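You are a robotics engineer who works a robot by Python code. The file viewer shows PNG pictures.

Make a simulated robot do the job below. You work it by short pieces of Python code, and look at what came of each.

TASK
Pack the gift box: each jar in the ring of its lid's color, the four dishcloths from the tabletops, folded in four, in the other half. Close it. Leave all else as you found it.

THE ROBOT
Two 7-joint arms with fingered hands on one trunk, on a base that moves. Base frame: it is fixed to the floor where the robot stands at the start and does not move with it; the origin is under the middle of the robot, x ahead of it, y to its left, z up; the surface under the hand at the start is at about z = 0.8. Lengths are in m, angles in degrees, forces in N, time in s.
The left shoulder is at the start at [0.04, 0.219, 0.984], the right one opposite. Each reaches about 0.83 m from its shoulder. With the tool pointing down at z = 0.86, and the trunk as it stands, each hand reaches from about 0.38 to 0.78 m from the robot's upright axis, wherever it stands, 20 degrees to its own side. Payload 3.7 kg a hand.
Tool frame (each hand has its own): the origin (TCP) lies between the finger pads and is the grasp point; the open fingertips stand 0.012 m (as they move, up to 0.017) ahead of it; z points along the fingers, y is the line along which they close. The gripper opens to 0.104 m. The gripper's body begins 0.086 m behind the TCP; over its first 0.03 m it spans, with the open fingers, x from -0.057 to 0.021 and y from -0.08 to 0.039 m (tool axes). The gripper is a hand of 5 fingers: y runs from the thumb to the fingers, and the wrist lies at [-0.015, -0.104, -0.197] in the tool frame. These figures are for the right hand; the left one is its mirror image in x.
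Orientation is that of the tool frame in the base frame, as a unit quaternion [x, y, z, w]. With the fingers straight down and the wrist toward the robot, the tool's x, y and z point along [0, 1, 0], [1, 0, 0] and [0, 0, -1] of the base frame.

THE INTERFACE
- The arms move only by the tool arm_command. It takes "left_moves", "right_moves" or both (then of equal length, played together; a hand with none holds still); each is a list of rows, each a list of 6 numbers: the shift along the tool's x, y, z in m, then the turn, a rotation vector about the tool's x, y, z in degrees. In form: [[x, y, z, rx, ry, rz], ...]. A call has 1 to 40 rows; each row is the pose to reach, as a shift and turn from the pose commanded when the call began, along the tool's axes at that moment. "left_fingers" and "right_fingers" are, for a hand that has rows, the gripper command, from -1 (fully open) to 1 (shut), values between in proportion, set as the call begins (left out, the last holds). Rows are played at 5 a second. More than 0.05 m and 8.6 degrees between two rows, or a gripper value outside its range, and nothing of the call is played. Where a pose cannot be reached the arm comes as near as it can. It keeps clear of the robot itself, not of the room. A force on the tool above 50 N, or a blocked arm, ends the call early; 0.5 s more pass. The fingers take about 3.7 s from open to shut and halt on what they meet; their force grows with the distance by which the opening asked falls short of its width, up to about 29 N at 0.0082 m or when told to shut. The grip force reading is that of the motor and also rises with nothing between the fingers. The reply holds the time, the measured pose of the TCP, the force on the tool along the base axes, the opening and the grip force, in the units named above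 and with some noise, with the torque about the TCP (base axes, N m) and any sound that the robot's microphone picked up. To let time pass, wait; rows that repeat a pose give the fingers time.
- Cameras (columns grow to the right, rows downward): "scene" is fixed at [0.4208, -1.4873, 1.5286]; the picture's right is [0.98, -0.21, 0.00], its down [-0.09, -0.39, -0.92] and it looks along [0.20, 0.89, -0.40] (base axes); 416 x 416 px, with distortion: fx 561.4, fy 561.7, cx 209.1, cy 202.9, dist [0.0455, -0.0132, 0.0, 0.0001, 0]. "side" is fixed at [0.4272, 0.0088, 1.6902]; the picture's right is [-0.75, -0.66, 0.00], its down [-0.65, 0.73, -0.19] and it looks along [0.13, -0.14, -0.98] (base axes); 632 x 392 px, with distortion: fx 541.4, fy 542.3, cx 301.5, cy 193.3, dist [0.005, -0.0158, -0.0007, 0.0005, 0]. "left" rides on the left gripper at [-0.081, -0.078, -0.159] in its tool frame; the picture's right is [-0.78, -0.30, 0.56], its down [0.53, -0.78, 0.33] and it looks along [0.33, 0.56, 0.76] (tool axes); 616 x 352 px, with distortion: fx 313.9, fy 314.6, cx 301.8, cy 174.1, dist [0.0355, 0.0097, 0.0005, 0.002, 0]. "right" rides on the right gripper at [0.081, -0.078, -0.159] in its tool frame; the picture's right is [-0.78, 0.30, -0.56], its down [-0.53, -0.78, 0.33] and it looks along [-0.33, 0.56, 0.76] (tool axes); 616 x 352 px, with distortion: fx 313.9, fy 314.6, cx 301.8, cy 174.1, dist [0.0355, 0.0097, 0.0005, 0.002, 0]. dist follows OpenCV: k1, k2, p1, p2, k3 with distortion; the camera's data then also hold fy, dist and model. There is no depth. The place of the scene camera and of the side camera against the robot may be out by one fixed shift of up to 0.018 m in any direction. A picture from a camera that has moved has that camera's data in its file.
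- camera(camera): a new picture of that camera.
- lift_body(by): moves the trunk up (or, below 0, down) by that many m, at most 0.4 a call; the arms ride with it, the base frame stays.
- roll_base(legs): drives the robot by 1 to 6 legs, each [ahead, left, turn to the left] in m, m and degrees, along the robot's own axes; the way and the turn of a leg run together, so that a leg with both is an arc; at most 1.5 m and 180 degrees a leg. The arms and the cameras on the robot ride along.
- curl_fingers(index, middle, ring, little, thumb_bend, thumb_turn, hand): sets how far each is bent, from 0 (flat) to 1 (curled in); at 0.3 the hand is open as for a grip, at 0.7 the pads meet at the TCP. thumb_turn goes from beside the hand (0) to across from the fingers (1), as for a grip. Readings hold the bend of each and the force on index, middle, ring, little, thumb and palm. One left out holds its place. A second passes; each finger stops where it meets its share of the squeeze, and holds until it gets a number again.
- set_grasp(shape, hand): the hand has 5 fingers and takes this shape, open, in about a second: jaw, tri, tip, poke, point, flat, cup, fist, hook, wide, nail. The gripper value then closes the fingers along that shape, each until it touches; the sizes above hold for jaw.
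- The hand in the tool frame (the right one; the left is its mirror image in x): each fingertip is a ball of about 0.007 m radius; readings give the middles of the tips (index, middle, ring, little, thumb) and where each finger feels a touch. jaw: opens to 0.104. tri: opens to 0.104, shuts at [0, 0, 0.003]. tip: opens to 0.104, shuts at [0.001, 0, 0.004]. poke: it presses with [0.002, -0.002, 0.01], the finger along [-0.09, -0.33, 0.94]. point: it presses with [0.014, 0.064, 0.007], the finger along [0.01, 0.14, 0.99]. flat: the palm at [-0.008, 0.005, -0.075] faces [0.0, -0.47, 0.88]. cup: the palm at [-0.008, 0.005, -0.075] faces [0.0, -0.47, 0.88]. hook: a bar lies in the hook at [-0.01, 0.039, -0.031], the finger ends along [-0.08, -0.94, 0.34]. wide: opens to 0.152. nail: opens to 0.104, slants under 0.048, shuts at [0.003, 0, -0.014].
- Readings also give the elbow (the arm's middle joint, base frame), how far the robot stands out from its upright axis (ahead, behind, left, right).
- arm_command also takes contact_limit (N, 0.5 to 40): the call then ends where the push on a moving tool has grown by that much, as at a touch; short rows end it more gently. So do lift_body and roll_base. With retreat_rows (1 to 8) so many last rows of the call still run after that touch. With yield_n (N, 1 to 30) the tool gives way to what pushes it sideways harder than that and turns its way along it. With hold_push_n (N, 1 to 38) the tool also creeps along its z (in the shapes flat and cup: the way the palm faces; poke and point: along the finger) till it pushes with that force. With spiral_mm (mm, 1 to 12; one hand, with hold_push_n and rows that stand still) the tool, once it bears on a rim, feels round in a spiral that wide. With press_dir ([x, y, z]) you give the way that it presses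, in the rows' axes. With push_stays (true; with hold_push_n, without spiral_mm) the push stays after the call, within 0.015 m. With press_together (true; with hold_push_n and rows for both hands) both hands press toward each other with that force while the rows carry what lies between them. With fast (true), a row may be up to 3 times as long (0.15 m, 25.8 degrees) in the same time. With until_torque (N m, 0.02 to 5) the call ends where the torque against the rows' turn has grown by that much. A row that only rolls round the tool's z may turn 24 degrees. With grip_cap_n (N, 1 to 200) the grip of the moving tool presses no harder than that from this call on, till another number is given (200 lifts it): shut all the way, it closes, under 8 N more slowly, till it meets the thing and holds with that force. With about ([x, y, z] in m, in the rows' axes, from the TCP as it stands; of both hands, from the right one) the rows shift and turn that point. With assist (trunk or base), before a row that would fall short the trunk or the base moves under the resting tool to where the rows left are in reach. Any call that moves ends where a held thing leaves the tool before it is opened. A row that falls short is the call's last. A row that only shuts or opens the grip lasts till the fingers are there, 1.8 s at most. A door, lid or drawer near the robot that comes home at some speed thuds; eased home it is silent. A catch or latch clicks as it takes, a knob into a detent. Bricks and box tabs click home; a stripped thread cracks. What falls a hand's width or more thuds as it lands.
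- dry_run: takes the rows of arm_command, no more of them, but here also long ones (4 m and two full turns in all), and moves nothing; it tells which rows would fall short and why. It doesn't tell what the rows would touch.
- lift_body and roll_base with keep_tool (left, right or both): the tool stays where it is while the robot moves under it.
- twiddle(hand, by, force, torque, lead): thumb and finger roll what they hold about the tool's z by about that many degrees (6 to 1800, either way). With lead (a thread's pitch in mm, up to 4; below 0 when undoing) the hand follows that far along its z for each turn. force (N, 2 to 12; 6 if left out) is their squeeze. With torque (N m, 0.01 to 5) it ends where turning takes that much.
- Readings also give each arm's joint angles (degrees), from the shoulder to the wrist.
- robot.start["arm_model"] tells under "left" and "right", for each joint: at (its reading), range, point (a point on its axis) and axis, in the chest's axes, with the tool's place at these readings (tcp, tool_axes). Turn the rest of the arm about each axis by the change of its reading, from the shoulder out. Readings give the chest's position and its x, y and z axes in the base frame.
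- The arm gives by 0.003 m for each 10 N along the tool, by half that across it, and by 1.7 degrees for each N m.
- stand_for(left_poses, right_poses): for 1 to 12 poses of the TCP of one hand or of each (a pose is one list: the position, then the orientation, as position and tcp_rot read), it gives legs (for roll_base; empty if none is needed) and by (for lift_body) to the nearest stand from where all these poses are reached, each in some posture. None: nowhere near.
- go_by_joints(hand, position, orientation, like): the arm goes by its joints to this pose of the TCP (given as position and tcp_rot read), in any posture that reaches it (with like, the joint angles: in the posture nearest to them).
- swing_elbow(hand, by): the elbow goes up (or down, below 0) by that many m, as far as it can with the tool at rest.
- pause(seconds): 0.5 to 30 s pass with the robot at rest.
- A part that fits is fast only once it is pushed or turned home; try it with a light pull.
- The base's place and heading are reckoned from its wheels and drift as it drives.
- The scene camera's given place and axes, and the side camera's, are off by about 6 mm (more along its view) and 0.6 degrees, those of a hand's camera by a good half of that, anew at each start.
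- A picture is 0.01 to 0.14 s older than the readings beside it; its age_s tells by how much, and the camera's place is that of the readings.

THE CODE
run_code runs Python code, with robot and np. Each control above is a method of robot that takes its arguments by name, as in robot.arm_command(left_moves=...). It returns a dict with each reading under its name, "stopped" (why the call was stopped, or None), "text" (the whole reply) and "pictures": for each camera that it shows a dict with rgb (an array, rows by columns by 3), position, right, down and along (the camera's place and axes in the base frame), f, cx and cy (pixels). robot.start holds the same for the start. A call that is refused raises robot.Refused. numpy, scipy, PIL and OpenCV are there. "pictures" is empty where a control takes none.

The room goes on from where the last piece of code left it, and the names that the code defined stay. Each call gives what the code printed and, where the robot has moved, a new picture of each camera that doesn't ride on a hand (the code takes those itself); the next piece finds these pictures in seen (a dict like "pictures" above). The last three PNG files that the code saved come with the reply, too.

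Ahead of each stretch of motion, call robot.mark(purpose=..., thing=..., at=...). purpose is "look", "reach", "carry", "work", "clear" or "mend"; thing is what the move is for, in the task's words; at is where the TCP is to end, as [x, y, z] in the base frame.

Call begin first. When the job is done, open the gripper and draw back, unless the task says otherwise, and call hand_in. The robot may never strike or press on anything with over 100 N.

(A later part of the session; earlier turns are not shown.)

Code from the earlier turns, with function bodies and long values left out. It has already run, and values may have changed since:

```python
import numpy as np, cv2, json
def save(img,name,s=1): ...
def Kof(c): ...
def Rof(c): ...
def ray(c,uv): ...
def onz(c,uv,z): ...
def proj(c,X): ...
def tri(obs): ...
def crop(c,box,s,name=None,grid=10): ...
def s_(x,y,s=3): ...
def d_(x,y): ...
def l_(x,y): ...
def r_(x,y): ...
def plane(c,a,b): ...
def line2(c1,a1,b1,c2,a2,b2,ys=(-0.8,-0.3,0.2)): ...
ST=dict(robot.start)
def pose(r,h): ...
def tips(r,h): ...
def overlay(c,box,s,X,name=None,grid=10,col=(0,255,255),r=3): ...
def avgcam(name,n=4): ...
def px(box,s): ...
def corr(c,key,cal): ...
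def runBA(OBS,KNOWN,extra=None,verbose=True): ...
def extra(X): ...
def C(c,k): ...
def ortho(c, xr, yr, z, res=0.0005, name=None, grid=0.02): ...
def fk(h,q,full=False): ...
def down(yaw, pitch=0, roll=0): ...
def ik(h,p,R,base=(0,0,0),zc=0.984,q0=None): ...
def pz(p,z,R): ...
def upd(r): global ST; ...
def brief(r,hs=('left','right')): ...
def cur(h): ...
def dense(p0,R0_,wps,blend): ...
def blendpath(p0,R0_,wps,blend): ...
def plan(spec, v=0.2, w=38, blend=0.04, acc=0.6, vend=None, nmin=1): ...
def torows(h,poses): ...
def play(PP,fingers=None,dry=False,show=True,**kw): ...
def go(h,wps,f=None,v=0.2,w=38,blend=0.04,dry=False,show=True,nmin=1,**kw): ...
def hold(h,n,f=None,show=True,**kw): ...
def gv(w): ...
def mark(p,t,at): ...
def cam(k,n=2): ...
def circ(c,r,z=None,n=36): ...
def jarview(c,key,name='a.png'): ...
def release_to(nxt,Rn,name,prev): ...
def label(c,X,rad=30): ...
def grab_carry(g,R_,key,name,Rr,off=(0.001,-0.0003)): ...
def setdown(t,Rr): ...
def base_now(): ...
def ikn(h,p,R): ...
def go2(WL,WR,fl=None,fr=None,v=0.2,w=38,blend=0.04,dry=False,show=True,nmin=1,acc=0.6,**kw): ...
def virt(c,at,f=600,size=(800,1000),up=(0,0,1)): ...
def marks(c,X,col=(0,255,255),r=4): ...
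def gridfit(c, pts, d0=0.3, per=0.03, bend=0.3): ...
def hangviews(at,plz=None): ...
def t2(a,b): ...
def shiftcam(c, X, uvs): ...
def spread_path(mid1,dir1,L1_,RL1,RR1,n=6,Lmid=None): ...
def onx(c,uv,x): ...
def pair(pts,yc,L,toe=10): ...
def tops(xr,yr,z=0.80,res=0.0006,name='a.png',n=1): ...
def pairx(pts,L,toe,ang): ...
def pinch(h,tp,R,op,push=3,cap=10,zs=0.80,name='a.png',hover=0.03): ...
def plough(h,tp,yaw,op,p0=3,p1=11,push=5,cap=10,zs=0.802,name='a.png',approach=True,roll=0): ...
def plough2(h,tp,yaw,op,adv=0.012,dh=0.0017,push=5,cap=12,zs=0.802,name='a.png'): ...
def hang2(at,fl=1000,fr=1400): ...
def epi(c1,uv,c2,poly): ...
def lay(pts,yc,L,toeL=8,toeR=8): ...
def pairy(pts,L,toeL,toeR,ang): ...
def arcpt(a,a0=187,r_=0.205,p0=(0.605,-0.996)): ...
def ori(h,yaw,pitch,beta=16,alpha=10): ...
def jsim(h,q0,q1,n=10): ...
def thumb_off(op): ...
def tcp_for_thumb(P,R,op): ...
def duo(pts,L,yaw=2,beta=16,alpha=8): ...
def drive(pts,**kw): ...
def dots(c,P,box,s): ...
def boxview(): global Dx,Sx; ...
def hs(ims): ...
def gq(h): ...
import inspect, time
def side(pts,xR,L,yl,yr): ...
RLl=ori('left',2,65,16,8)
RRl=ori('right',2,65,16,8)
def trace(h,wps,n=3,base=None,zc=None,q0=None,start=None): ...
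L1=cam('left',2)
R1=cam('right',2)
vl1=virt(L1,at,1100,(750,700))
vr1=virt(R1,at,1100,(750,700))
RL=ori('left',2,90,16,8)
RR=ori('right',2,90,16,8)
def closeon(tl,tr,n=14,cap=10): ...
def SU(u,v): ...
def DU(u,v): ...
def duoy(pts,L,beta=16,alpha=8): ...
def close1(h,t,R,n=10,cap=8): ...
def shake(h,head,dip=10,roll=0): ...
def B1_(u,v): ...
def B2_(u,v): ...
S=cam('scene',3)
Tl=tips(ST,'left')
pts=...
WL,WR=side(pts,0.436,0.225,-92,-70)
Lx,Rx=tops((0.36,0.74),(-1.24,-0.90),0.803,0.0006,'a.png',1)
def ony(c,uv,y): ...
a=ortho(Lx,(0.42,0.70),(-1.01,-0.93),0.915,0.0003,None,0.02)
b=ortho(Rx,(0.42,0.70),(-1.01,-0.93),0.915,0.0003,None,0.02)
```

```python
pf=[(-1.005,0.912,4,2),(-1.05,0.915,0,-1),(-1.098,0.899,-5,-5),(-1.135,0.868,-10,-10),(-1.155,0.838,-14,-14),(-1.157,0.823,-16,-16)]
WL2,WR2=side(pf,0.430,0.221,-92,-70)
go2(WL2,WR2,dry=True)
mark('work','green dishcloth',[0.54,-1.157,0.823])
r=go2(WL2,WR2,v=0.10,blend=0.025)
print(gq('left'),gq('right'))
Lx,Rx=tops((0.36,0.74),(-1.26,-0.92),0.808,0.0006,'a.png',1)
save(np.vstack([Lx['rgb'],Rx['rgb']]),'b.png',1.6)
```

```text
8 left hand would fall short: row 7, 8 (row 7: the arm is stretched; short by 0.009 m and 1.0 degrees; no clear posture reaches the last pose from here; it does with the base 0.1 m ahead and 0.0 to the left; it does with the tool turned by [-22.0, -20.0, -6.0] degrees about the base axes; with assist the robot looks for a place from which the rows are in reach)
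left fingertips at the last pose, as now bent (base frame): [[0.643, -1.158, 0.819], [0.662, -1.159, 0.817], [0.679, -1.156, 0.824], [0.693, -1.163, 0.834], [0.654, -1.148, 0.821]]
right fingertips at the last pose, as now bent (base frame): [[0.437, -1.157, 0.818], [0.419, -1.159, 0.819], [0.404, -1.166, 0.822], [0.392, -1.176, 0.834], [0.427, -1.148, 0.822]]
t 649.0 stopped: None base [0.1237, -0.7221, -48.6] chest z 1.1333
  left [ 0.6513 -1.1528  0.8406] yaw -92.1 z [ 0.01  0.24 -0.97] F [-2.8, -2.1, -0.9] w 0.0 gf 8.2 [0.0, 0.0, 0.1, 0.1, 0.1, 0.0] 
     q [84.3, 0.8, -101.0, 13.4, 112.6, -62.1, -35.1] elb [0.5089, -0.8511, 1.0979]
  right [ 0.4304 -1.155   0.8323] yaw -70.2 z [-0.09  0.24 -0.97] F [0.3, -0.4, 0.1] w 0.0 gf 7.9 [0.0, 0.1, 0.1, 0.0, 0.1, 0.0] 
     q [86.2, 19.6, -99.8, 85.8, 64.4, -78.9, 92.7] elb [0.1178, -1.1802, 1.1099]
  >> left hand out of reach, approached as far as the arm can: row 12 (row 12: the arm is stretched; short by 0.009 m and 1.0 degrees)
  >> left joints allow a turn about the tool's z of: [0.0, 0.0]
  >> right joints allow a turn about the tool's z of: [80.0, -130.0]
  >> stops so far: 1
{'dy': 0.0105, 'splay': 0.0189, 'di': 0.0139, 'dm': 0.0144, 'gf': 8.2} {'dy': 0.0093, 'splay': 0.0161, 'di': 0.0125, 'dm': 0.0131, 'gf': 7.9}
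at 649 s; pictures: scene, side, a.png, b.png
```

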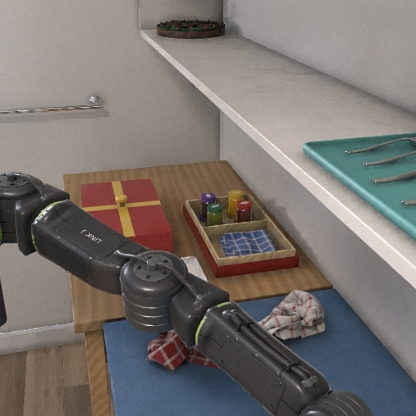

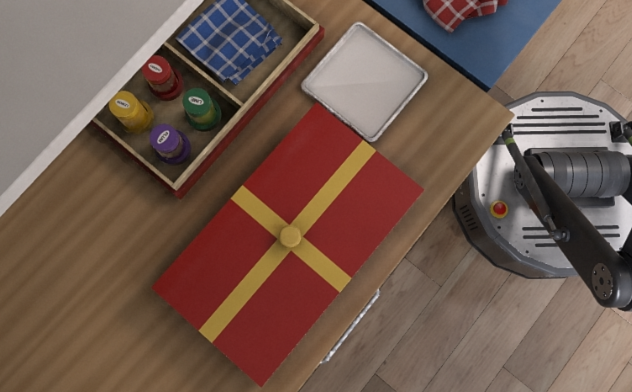

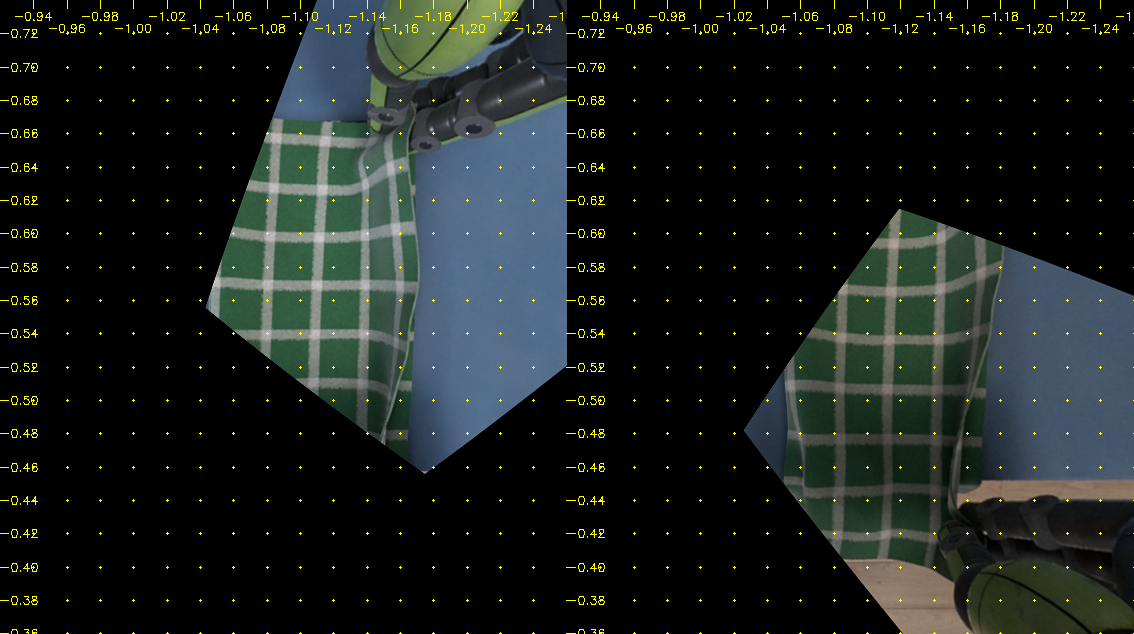

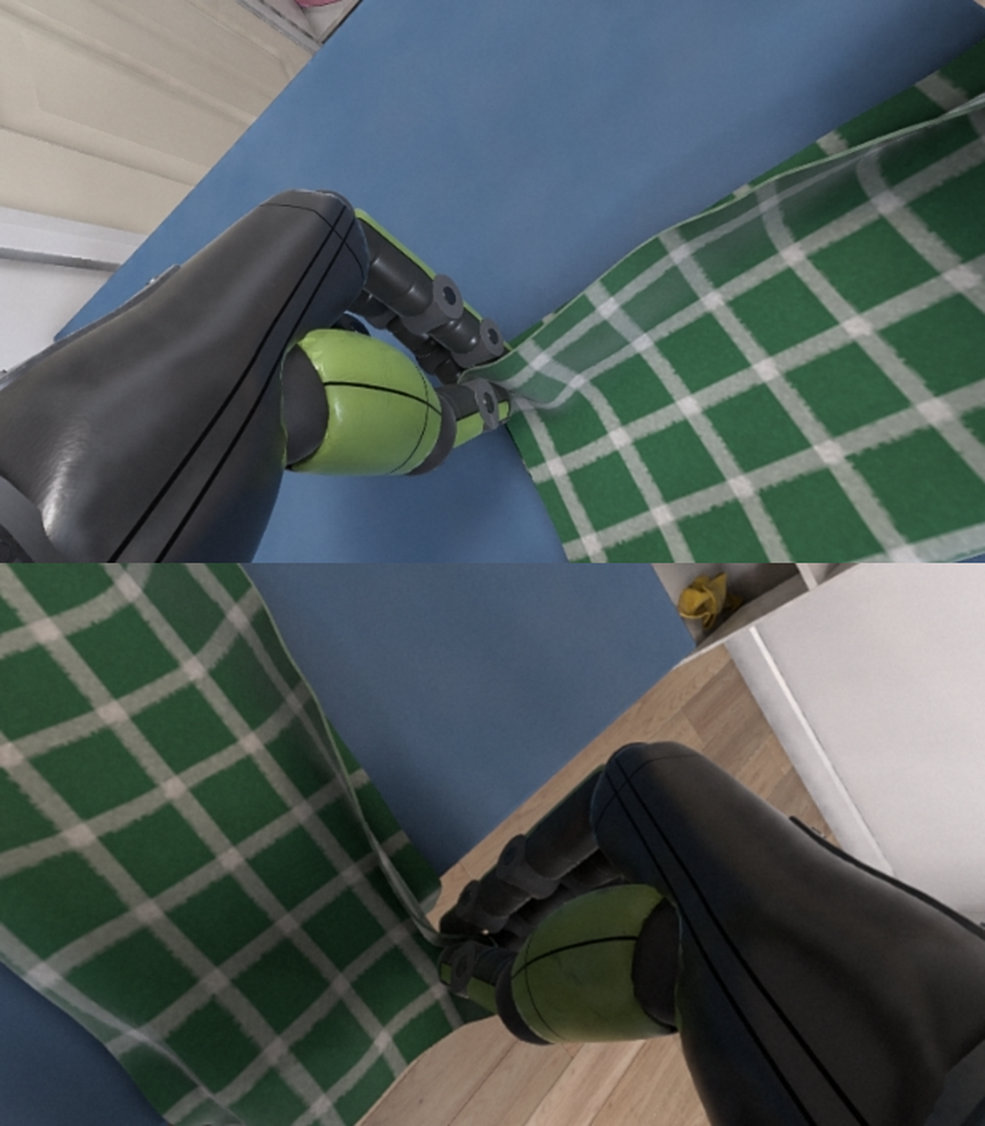

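```python
WL2,WR2=side([(-1.156,0.823,-8,-15)],0.430,0.221,-92,-70)
d=go2(WL2,WR2,dry=True)
assert 'every row' in d['text']
mark('work','green dishcloth',[0.54,-1.156,0.823])
r=go2(WL2,WR2,v=0.05,show=False)
mark('clear','green dishcloth',[0.54,-1.07,0.96])
r=hold(['left','right'],4,f=gv(0.03),show=False)
WL2,WR2=side([(-1.168,0.836,-4,-12),(-1.168,0.875,0,-6),(-1.08,0.96,0,0)],0.430,0.221,-92,-70)
r=go2(WL2,WR2,v=0.12,blend=0.02)
Lx,Rx=tops((0.36,0.74),(-1.26,-0.92),0.806,0.0006,'a.png',1)
save(np.vstack([Lx['rgb'],Rx['rgb']]),'b.png',1.6)
```

```text
3 every row is in reach
left fingertips at the last pose, as now bent (base frame): [[0.643, -1.156, 0.819], [0.661, -1.157, 0.818], [0.679, -1.154, 0.823], [0.692, -1.159, 0.835], [0.653, -1.146, 0.82]]
right fingertips at the last pose, as now bent (base frame): [[0.436, -1.157, 0.818], [0.419, -1.159, 0.819], [0.403, -1.166, 0.822], [0.392, -1.175, 0.834], [0.427, -1.148, 0.821]]
t 655.7 stopped: None base [0.1237, -0.7221, -48.6] chest z 1.1336
  left [ 0.651  -1.0772  0.9596] yaw -91.9 z [-0. -0. -1.] F [-2.1, -1.5, -1.0] w 0.0297 gf 0.1 [0.0, 0.0, 0.0, 0.0, 0.0, 0.0] 
     q [102.3, 37.0, -106.5, 74.0, 108.8, -47.5, -11.3] elb [0.6161, -0.6841, 1.1849]
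  right [ 0.4296 -1.0802  0.9604] yaw -69.7 z [ 0. -0. -1.] F [0.7, -0.3, 0.2] w 0.031 gf 0.0 [0.1, 0.0, 0.0, 0.2, 0.0, 0.0] 
     q [99.5, 13.9, -95.5, 104.8, 63.2, -98.0, 110.3] elb [0.1441, -1.1632, 1.184]
  >> left joints allow a turn about the tool's z of: [50.0, -140.0]
  >> right joints allow a turn about the tool's z of: [110.0, -240.0]
  >> stops so far: 1
at 656 s; pictures: scene, side, a.png, b.png
```

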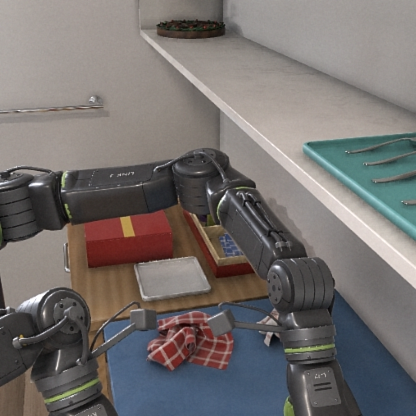

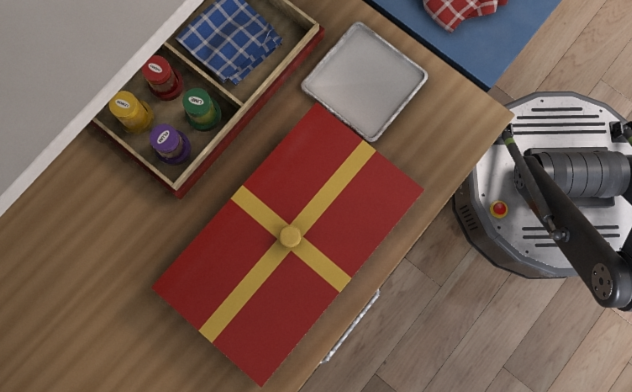

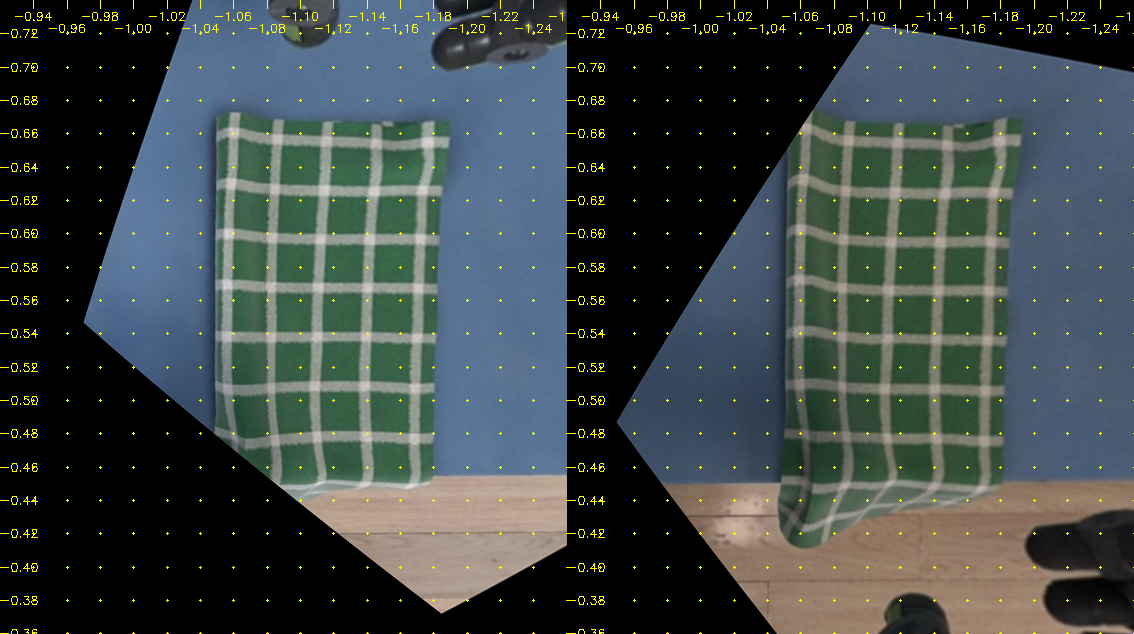

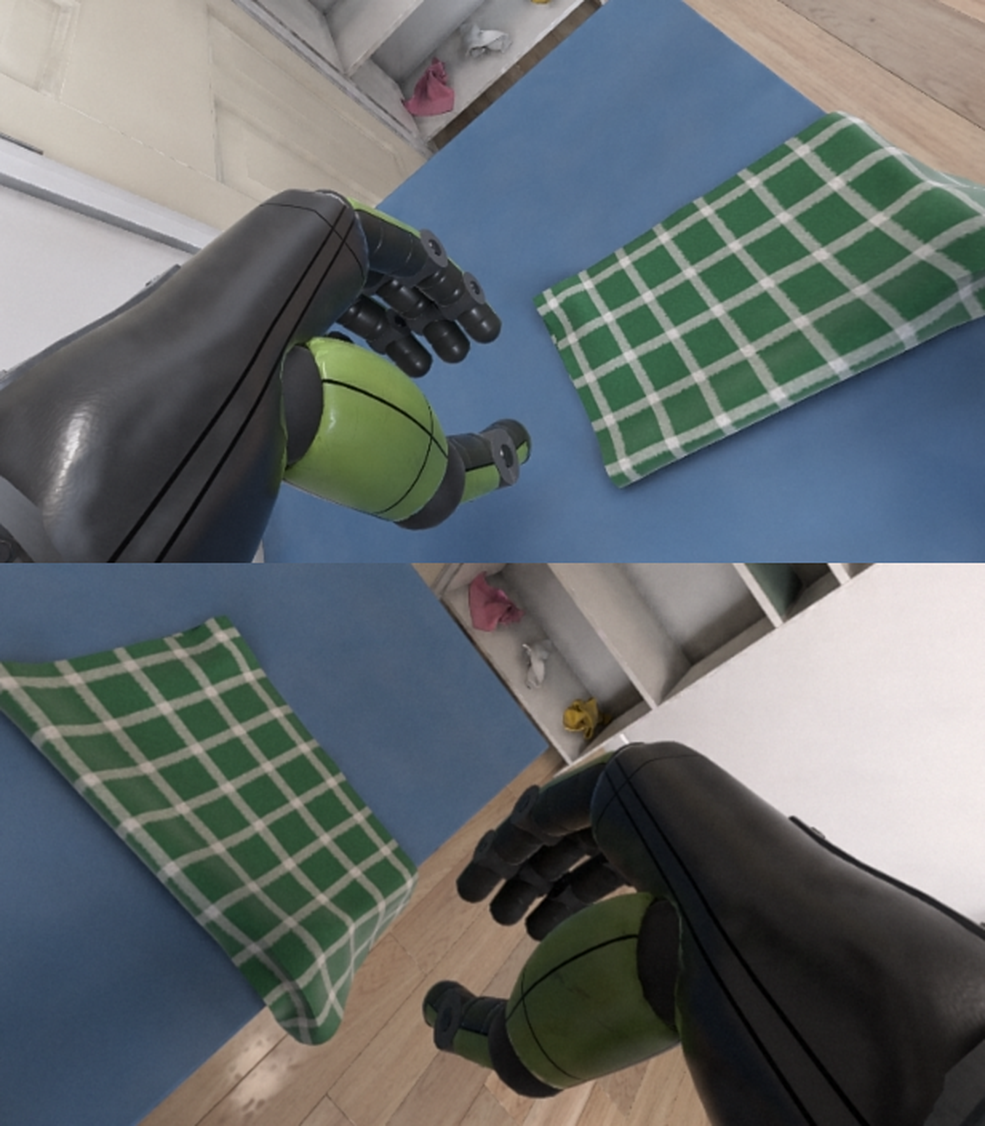

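```python
def to_scoop(yc,name):
    global L1,R1,vl1,vr1
    mark('reach',name,[0.37,yc,0.83])
    r=drive([(-0.129,yc,0)])
    WL=[((0.39,yc+0.105,0.91),ori('left',-10,14,10,5)),((0.37,yc+0.085,0.825),RLl)]
    WR=[((0.35,yc-0.055,0.91),ori('right',-8,30,10,5)),((0.37,yc-0.085,0.825),RRl)]
    trace('left',WL,6);trace('right',WR,6)
    d=go2(WL,WR,dry=True);assert 'every row' in d['text']
    r=go2(WL,WR,fl=gv(0.068),fr=gv(0.068),v=0.15)
    L1=cam('left',2);R1=cam('right',2)
    at=(0.445,yc,0.78)
    vl1=virt(L1,at,1100,(750,700));vr1=virt(R1,at,1100,(750,700))
    save(np.hstack([vl1['rgb'],vr1['rgb']]),'a.png')
yc=-1.116
to_scoop(yc,'green dishcloth')
```

```text
t 659.2 stopped: None base [-0.1239, -1.1213, -0.2] chest z 1.1334
  left [ 0.4948 -0.9625  0.9599] yaw -43.6 z [-0. -0. -1.] F [-0.3, -2.7, -1.3] w 0.0297 gf 0.0 [0.0, 0.0, 0.0, 0.2, 0.0, 0.1] 
     q [102.3, 37.0, -106.5, 74.0, 108.8, -47.5, -11.3] elb [0.1771, -0.727, 1.1849]
  right [ 0.3502 -1.1299  0.9606] yaw -21.3 z [ 0.  0. -1.] F [0.4, 0.2, 0.0] w 0.031 gf 0.0 [0.0, 0.1, 0.1, 0.1, 0.0, 0.0] 
     q [99.5, 14.0, -95.5, 104.8, 63.2, -98.0, 110.3] elb [0.2219, -1.3991, 1.1841]
  >> stops so far: 1
left [ 0.39  -1.011  0.91 ] [  90.   51. -103.  119.   35.  -48.   80.] 0 [ 0.14 -0.67  1.13]
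left [ 0.37  -1.031  0.825] [  48.   40. -105.  104.  -71.  -75.  124.] 0 [ 0.1  -0.71  0.96]
right [ 0.35  -1.171  0.91 ] [  94.   27. -119.  129.    9.  -90.  122.] 0 [ 0.21 -1.47  1.14]
right [ 0.37  -1.201  0.825] [  75.   25. -144.  103.  -53.  -96.  140.] 0 [ 0.19 -1.46  1.05]
14 every row is in reach
left fingertips at the last pose, as now bent (base frame): [[0.38, -1.04, 0.843], [0.385, -1.024, 0.844], [0.386, -1.008, 0.846], [0.379, -0.99, 0.853], [0.364, -1.029, 0.803]]
right fingertips at the last pose, as now bent (base frame): [[0.38, -1.191, 0.843], [0.386, -1.207, 0.844], [0.389, -1.223, 0.845], [0.384, -1.242, 0.852], [0.364, -1.204, 0.803]]
t 663.2 stopped: None base [-0.1239, -1.1214, -0.2] chest z 1.1339
  left [ 0.3693 -1.0309  0.8249] yaw -17.3 z [ 0.88 -0.25 -0.41] F [1.0, -1.6, -1.0] w 0.0677 gf 0.0 [0.0, 0.1, 0.1, 0.0, 0.0, 0.0] 
     q [51.2, 40.1, -109.0, 104.0, -69.3, -76.9, 124.8] elb [0.1121, -0.7129, 0.97]
  right [ 0.3706 -1.2015  0.8256] yaw 20.9 z [ 0.86  0.31 -0.41] F [-0.1, 0.2, 0.0] w 0.0663 gf 0.2 [0.1, 0.0, 0.0, 0.1, 0.1, 0.0] 
     q [62.3, 36.1, -123.1, 103.0, -65.2, -81.6, 131.4] elb [0.144, -1.514, 1.001]
  >> left joints allow a turn about the tool's z of: [120.0, -170.0]
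  >> right joints allow a turn about the tool's z of: [170.0, -120.0]
  >> stops so far: 1
at 663 s; pictures: scene, side, a.png
```

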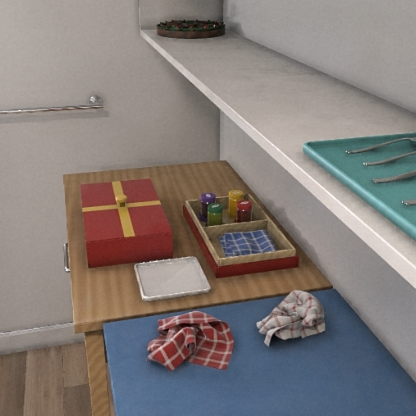

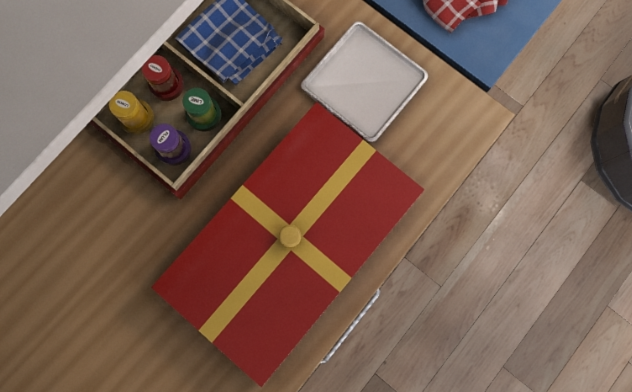

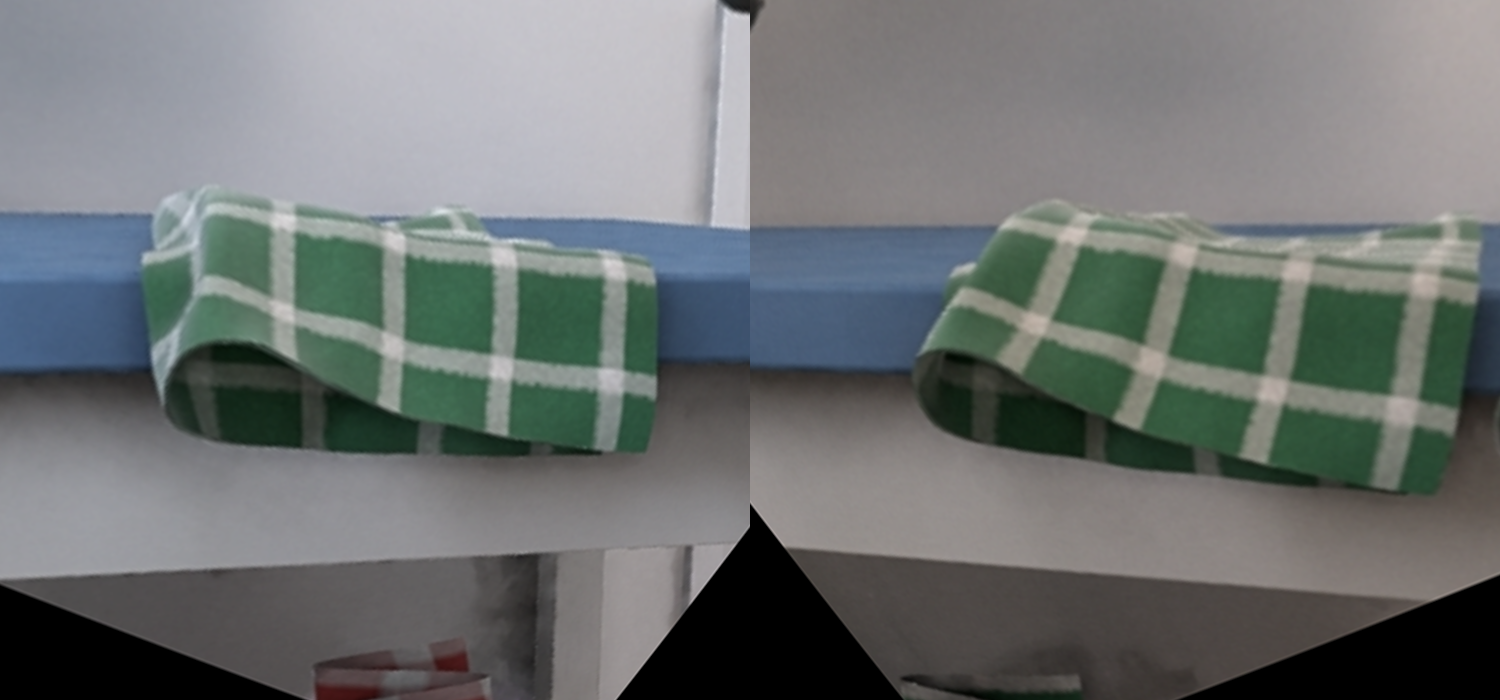

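```python
pl={'tubeL':(160,400),'lowR':(603,455),'topR':(646,452),'low1':(209,437),'low2':(315,448),'low3':(429,453),'x2':(283,315),'x3':(392,347),'x4':(500,367),'x5':(612,381)}
pr={'tubeL':(914,385),'lowR':(1410,494),'topR':(1439,492),'low1':(988,442),'low2':(1096,460),'low3':(1208,474),'x2':(1033,323),'x3':(1152,362),'x4':(1272,392),'x5':(1403,412)}
for k in pl:
    X,e=tri([(vl1,pl[k]),(vr1,(pr[k][0]-750,pr[k][1]))]);print(k,X.round(4),e[0])
yl=onx(vl1,pl['tubeL'],0.425)[1];yr=onx(vr1,(pr['lowR'][0]-750,pr['lowR'][1]),0.437)[1];print(yl,yr)
op=0.068
pL=tcp_for_thumb((0.405,yl-0.015,0.734),RL,op);pR=tcp_for_thumb((0.407,yr+0.014,0.728),RR,op)
mark('reach','green dishcloth',((pL+pR)/2).round(3).tolist())
r=go2([((0.383,pL[1]+0.02,0.79),ori('left',2,82,16,8)),(pL,RL)],[((0.383,pR[1]-0.014,0.787),ori('right',2,82,16,8)),(pR,RR)],v=0.12)
L2=cam('left',2);R2=cam('right',2)
at=(0.445,yc,0.765)
vl2=virt(L2,at,1000,(750,700));vr2=virt(R2,at,1000,(750,700))
save(np.hstack([vl2['rgb'],vr2['rgb']]),'a.png')
```

```text
tubeL [ 0.4334 -1.0632  0.771 ] 0.0004
lowR [ 0.4675 -1.1871  0.7431] 0.0016
topR [ 0.4544 -1.194   0.7471] 0.0011
low1 [ 0.4533 -1.0752  0.7549] 0.0029
low2 [ 0.462  -1.1033  0.7492] 0.0025
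low3 [ 0.4621 -1.1345  0.7468] 0.0021
x2 [ 0.4413 -1.0928  0.7881] 0.0015
x3 [ 0.4507 -1.1217  0.7781] 0.0018
x4 [ 0.4553 -1.152   0.7711] 0.002
x5 [ 0.4572 -1.1846  0.7665] 0.0014
-1.063163987885845 -1.1870009493212097
t 665.2 stopped: None base [-0.1239, -1.1214, -0.2] chest z 1.1334
  left [ 0.4014 -1.0829  0.7752] yaw -102.8 z [ 0.97 -0.24 -0.  ] F [1.4, -1.0, -0.5] w 0.0677 gf 0.1 [0.0, 0.0, 0.0, 0.0, 0.0, 0.0] 
     q [41.6, 14.8, -108.6, 56.0, -89.4, -92.4, 141.3] elb [0.118, -0.8401, 0.897]
  right [ 0.4031 -1.1683  0.7692] yaw 108.5 z [0.95 0.31 0.  ] F [-0.2, 0.3, 0.1] w 0.0663 gf 0.0 [0.0, 0.1, 0.0, 0.1, 0.1, 0.1] 
     q [45.4, 13.7, -118.3, 52.5, -84.1, -95.8, 147.8] elb [0.1291, -1.3989, 0.9081]
  >> left joints allow a turn about the tool's z of: [280.0, -40.0]
  >> right joints allow a turn about the tool's z of: [40.0, -320.0]
  >> stops so far: 1
at 665 s; pictures: scene, side, a.png
```

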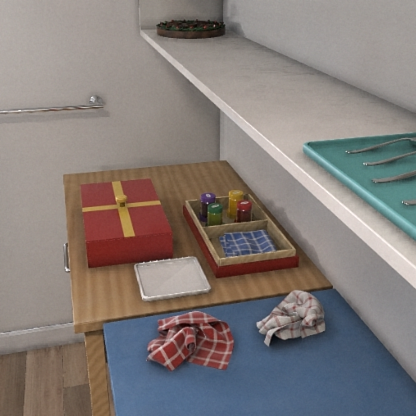

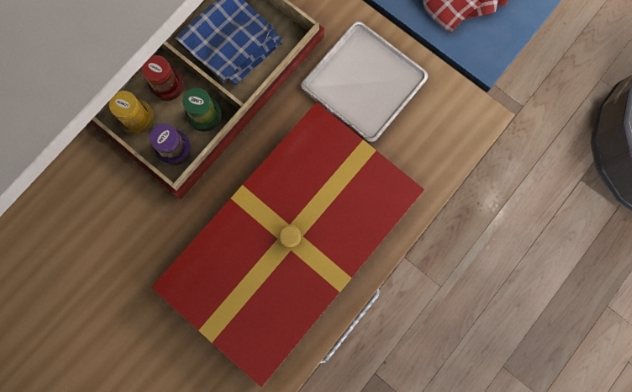

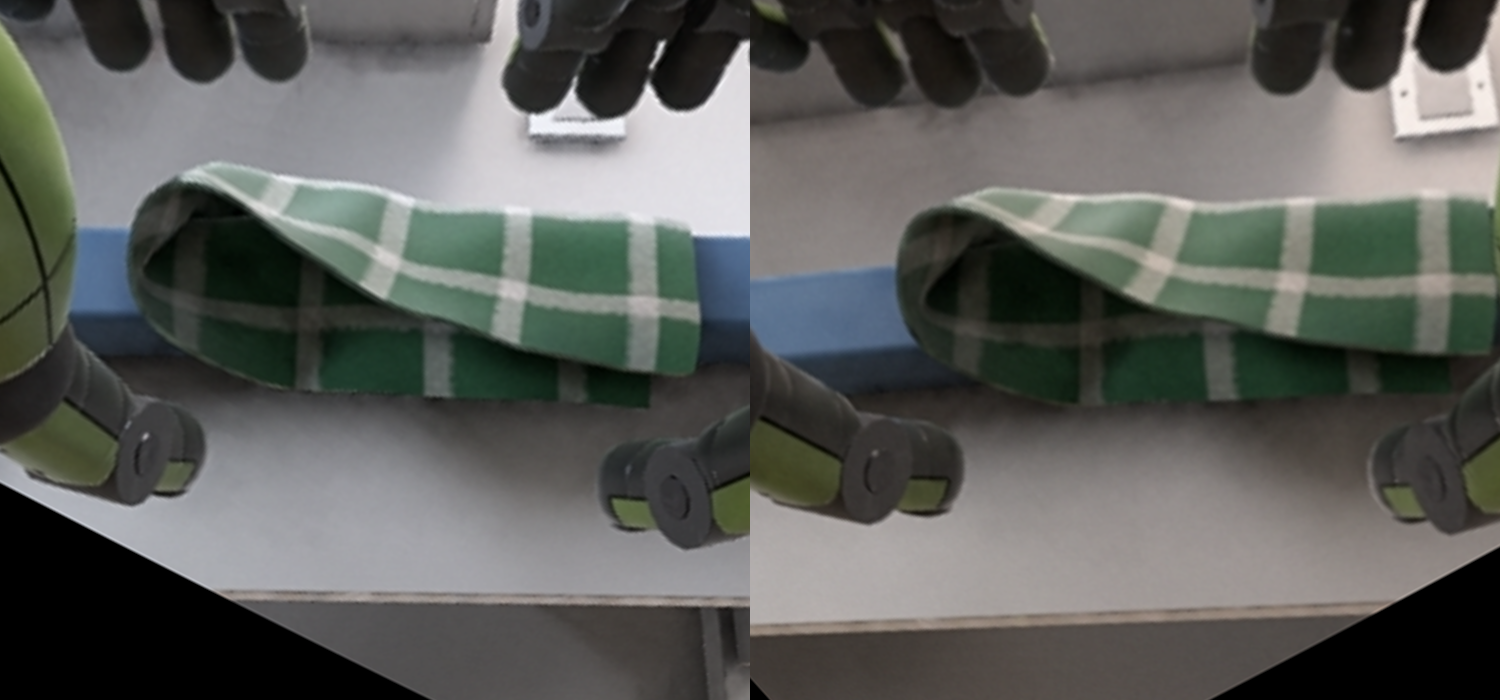

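```python
pl2={'tubeL':(127,262),'lowR':(650,407),'topR':(694,374),'low1':(186,352),'low2':(307,390),'low3':(438,397),'x3':(386,260),'x4':(513,292),'x5':(645,307)}
pr2={'tubeL':(895,275),'lowR':(1448,393),'topR':(1490,353),'low1':(965,375),'low2':(1092,403),'low3':(1222,399),'x3':(1158,265),'x4':(1293,281),'x5':(1435,286)}
def mstereo(pl,pl2,pr,pr2):
    for k in pl2:
        X,e=tri([(vl1,pl[k]),(vl2,pl2[k])]);s='%s L %s %s'%(k,X.round(4),e[0])
        if k in pr2:
            X,e=tri([(vr1,(pr[k][0]-750,pr[k][1])),(vr2,(pr2[k][0]-750,pr2[k][1]))]);s+='  R %s %s'%(X.round(4),e[0])
        print(s)
def edgex(c1,t1,b1,c2,t2,b2):
    for nm,u1,u2 in (('top',t1,t2),('bot',b1,b2)):
        f=lambda x:onx(c1,u1,x)[2]-onx(c2,u2,x)[2]
        x=0.44-f(0.44)*(0.02)/(f(0.46)-f(0.44));print(nm,round(x,4),onx(c1,u1,x)[2].round(4))
mstereo(pl,pl2,pr,pr2)
edgex(vl1,(110,280),(110,371),vl2,(100,228),(100,314));edgex(vr1,(110,289),(110,370),vr2,(100,272),(100,353))
```

```text
tubeL L [ 0.4189 -1.064   0.7744] 0.0009  R [ 0.4158 -1.0712  0.774 ] 0.0004
lowR L [ 0.4429 -1.1765  0.751 ] 0.0002  R [ 0.4404 -1.1864  0.7489] 0.0006
topR L [ 0.4303 -1.1827  0.7544] 0.0003  R [ 0.4282 -1.193   0.753 ] 0.0002
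low1 L [ 0.437  -1.0745  0.7615] 0.0002  R [ 0.4337 -1.0823  0.7568] 0.0007
low2 L [ 0.4455 -1.1008  0.7556] 0.0  R [ 0.4424 -1.109   0.7517] 0.0001
low3 L [ 0.4438 -1.1299  0.7534] 0.0001  R [ 0.4406 -1.1384  0.7504] 0.0001
x3 L [ 0.4339 -1.1182  0.7822] 0.0002  R [ 0.4313 -1.126   0.7794] 0.0002
x4 L [ 0.4375 -1.1465  0.776 ] 0.0004  R [ 0.4316 -1.155   0.7734] 0.0001
x5 L [ 0.4357 -1.1754  0.7718] 0.0003  R [ 0.432  -1.1846  0.7701] 0.0002
top 0.4499 0.798
bot 0.4505 0.7758
top 0.4505 0.7933
bot 0.4505 0.7708
at 665 s; pictures: none, as the robot has not moved
```

```python
def scoop(PL,yl,PR,yr,op=0.068):
    WL=[(tcp_for_thumb((x,yl,z),RL,op),RL) for x,z in PL];WR=[(tcp_for_thumb((x,yr,z),RR,op),RR) for x,z in PR]
    r=go2(WL,WR,v=0.05,blend=0.006,contact_limit=6);scview((yl+yr)/2);return r
def scview(y):
    L3=cam('left',2);R3=cam('right',2);at=(0.44,y,0.785)
    save(np.hstack([virt(L3,at,900,(750,600))['rgb'],virt(R3,at,900,(750,600))['rgb']]),'a.png')
r=scoop([(0.432,0.738),(0.452,0.743),(0.450,0.758),(0.441,0.770),(0.434,0.778)],-1.079,[(0.437,0.731),(0.458,0.734),(0.455,0.750),(0.441,0.762),(0.431,0.772)],-1.172)
```

```text
t 669.5 stopped: None base [-0.1239, -1.1214, -0.2] chest z 1.1333
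  left [ 0.4299 -1.0837  0.8196] yaw -102.8 z [ 0.97 -0.24 -0.  ] F [0.1, -0.1, -0.2] w 0.0677 gf 0.0 [0.1, 0.1, 0.0, 0.0, 0.0, 0.1] 
     q [47.7, 18.2, -107.9, 64.2, -86.6, -88.3, 137.9] elb [0.139, -0.8222, 0.9221]
  right [ 0.4274 -1.1676  0.8135] yaw 108.3 z [0.95 0.31 0.  ] F [0.2, -0.1, 0.3] w 0.0663 gf 0.1 [0.1, 0.1, 0.0, 0.0, 0.0, 0.1] 
     q [51.1, 18.0, -116.0, 62.3, -83.8, -91.3, 143.8] elb [0.1471, -1.4221, 0.9339]
  >> left joints allow a turn about the tool's z of: [290.0, -60.0]
  >> right joints allow a turn about the tool's z of: [50.0, -310.0]
  >> stops so far: 1
at 669 s; pictures: scene, side, a.png
```

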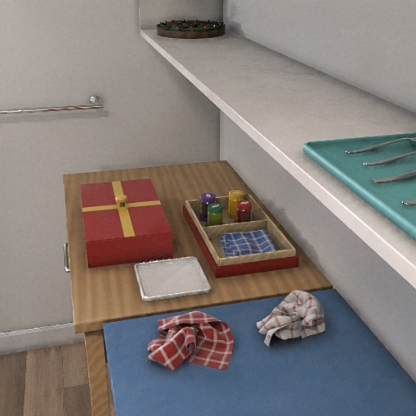

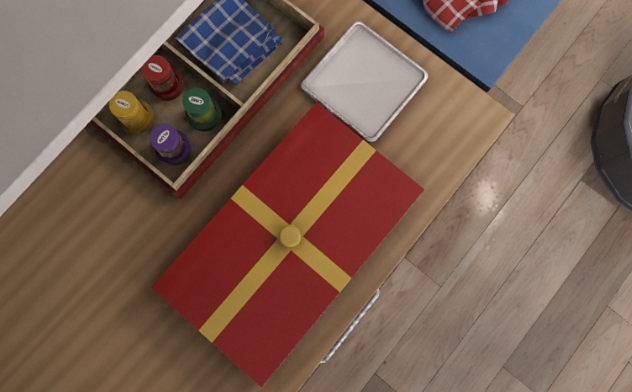

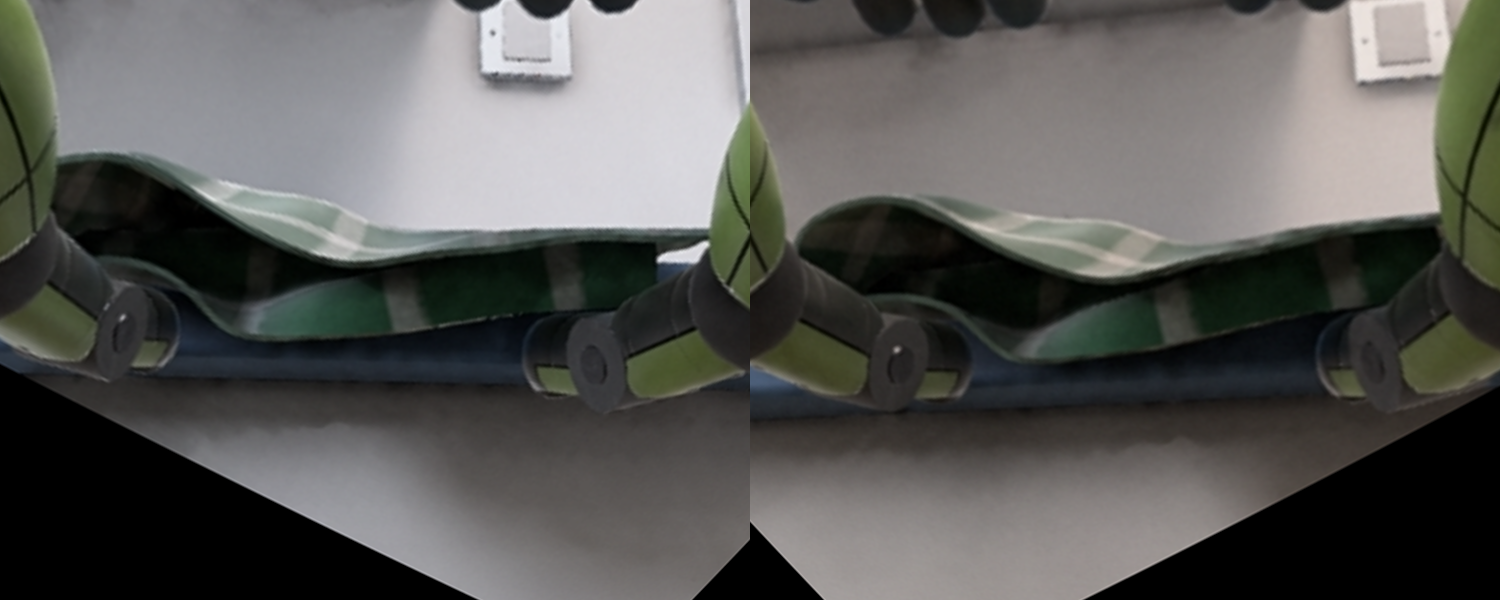

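```python
r=scoop([(0.429,0.779)],-1.079,[(0.423,0.771)],-1.172)
```

```text
t 670.3 stopped: None base [-0.1239, -1.1214, -0.2] chest z 1.1333
  left [ 0.4255 -1.0837  0.8199] yaw -102.8 z [ 0.97 -0.24 -0.  ] F [0.3, 0.2, -0.2] w 0.0677 gf 0.1 [0.0, 0.0, 0.0, 0.0, 0.0, 0.0] 
     q [47.5, 18.6, -108.0, 65.3, -86.8, -88.6, 137.3] elb [0.1381, -0.8189, 0.9221]
  right [ 0.4187 -1.167   0.8123] yaw 108.5 z [0.95 0.31 0.  ] F [0.0, 0.0, 0.1] w 0.0663 gf 0.0 [0.0, 0.1, 0.0, 0.1, 0.2, 0.0] 
     q [50.7, 18.5, -116.2, 63.9, -84.4, -92.0, 142.6] elb [0.1449, -1.4249, 0.9331]
  >> left joints allow a turn about the tool's z of: [280.0, -60.0]
  >> right joints allow a turn about the tool's z of: [50.0, -310.0]
  >> stops so far: 1
at 670 s; pictures: scene, side, a.png
```

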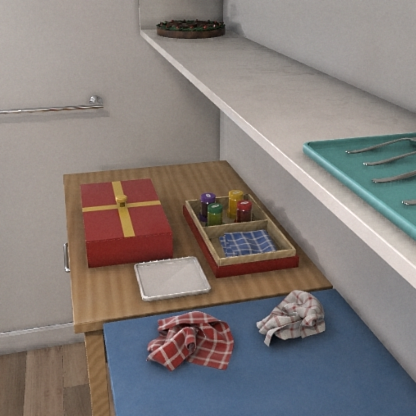

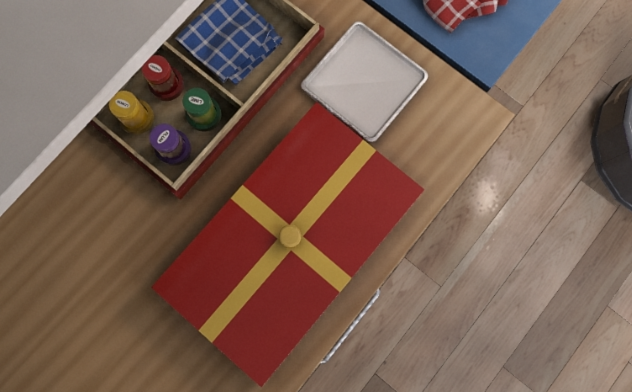

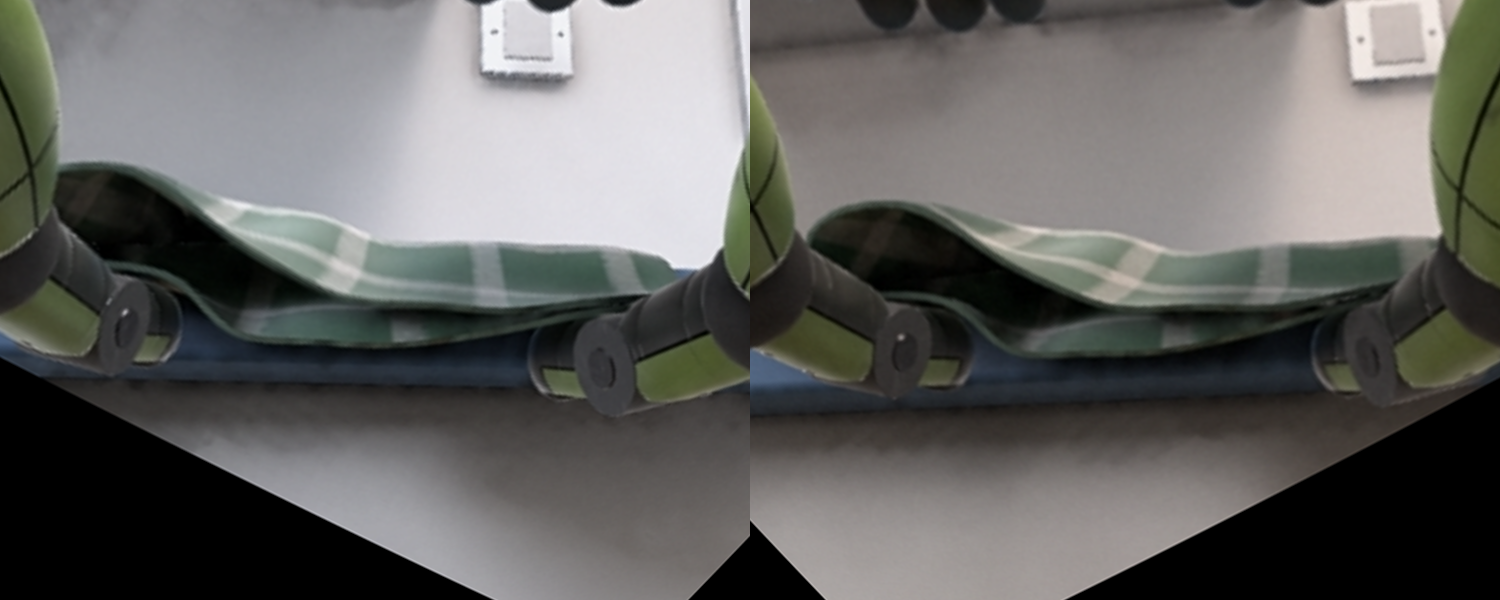

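```python
r=closeon((0.428,-1.078,0.787),(0.425,-1.173,0.782))
print(gq('left'),gq('right'));scview(-1.125)
```

```text
t 673.7 stopped: None base [-0.1239, -1.1214, -0.2] chest z 1.1333
  left [ 0.4255 -1.0782  0.7959] yaw -103.7 z [ 0.97 -0.24 -0.  ] F [-0.1, 0.2, 0.0] w 0.0 gf 10.5 [0.1, 0.1, 0.0, 0.0, 0.0, 0.0] 
     q [45.0, 16.2, -108.1, 57.9, -87.9, -89.9, 141.6] elb [0.1309, -0.8319, 0.9101]
  right [ 0.4223 -1.1721  0.7905] yaw 108.5 z [0.95 0.31 0.  ] F [0.0, -0.1, -0.1] w 0.0023 gf 9.8 [0.0, 0.1, 0.0, 0.0, 0.0, 0.0] 
     q [48.0, 16.0, -115.9, 56.0, -84.9, -92.6, 147.2] elb [0.1379, -1.411, 0.92]
  >> left joints allow a turn about the tool's z of: [310.0, -50.0]
  >> right joints allow a turn about the tool's z of: [40.0, -320.0]
  >> stops so far: 1
{'dy': 0.0134, 'splay': 0.0184, 'di': 0.0153, 'dm': 0.0183, 'gf': 10.5} {'dy': 0.0132, 'splay': 0.0169, 'di': 0.015, 'dm': 0.0172, 'gf': 9.8}
at 674 s; pictures: scene, side, a.png
```

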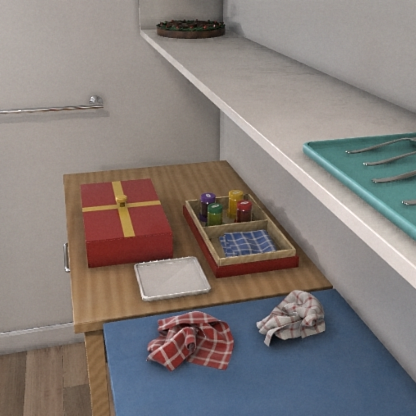

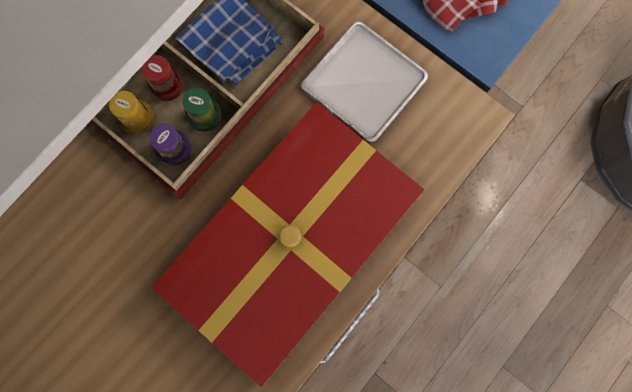

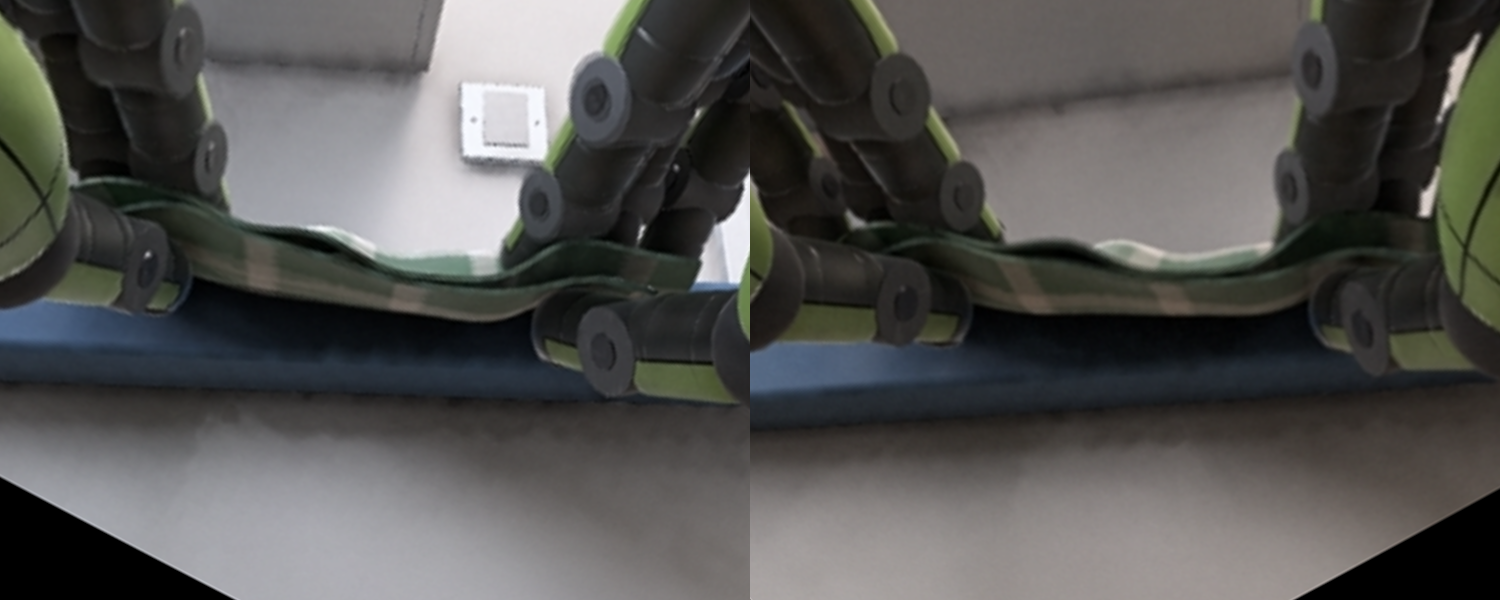

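```python
def carry(name,L=0.096,by=-0.277,bx=0.128,zt=1.125):
    y=(cur('left')[0][1]+cur('right')[0][1])/2;x0=base_now()[0]+0.13
    mark('carry',name,[0.70,-0.28,zt])
    WL,WR=duo([(0.43+x0,y,0.84,86),(0.452+x0,y,0.95,68),(0.458+x0,y,1.06,55),(0.44+x0,y,zt,48)],L)
    r=go2(WL,WR,v=0.16,show=False)
    print(gq('left'),gq('right'))
    assert gq('left')['gf']>6 and gq('right')['gf']>6
    dy=y-base_now()[1]
    r=drive([(0.065,-0.47,0),(bx,by-dy-0.004,0)])
    print(gq('left'),gq('right'))
    time.sleep(2.5)
    global Lx,Rx
    Lx=cam('left',2);Rx=cam('right',2)
    save(np.vstack([Lx['rgb'],Rx['rgb']]),'b.png',1.6)
    boxview()
carry('green dishcloth')
```

```text
{'dy': 0.0112, 'splay': 0.0194, 'di': 0.0149, 'dm': 0.0156, 'gf': 10.1} {'dy': 0.0134, 'splay': 0.016, 'di': 0.0148, 'dm': 0.0171, 'gf': 9.9}
t 682.8 stopped: None base [0.1286, -0.2624, -0.2] chest z 1.1319
  left [ 0.6986 -0.2229  1.1245] yaw -9.8 z [ 0.72 -0.25 -0.64] F [-0.5, -1.7, -0.9] w 0.0 gf 10.2 [0.0, 0.0, 0.0, 0.0, 0.1, 0.0] 
     q [93.4, 39.5, -85.7, 120.2, 10.9, -66.1, 88.5] elb [0.426, 0.137, 1.149]
  right [ 0.7023 -0.3181  1.125 ] yaw 14.1 z [ 0.7   0.3  -0.64] F [-0.3, 0.1, -0.1] w 0.0026 gf 10.2 [0.1, 0.0, 0.0, 0.1, 0.0, 0.0] 
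     q [107.3, 42.1, -102.3, 119.2, 10.0, -55.1, 100.5] elb [0.4058, -0.685, 1.2019]
  >> stops so far: 1
{'dy': 0.0112, 'splay': 0.0194, 'di': 0.0149, 'dm': 0.0156, 'gf': 10.2} {'dy': 0.0134, 'splay': 0.016, 'di': 0.0148, 'dm': 0.0171, 'gf': 10.2}
at 687 s; pictures: scene, side, b.png, a.png
```

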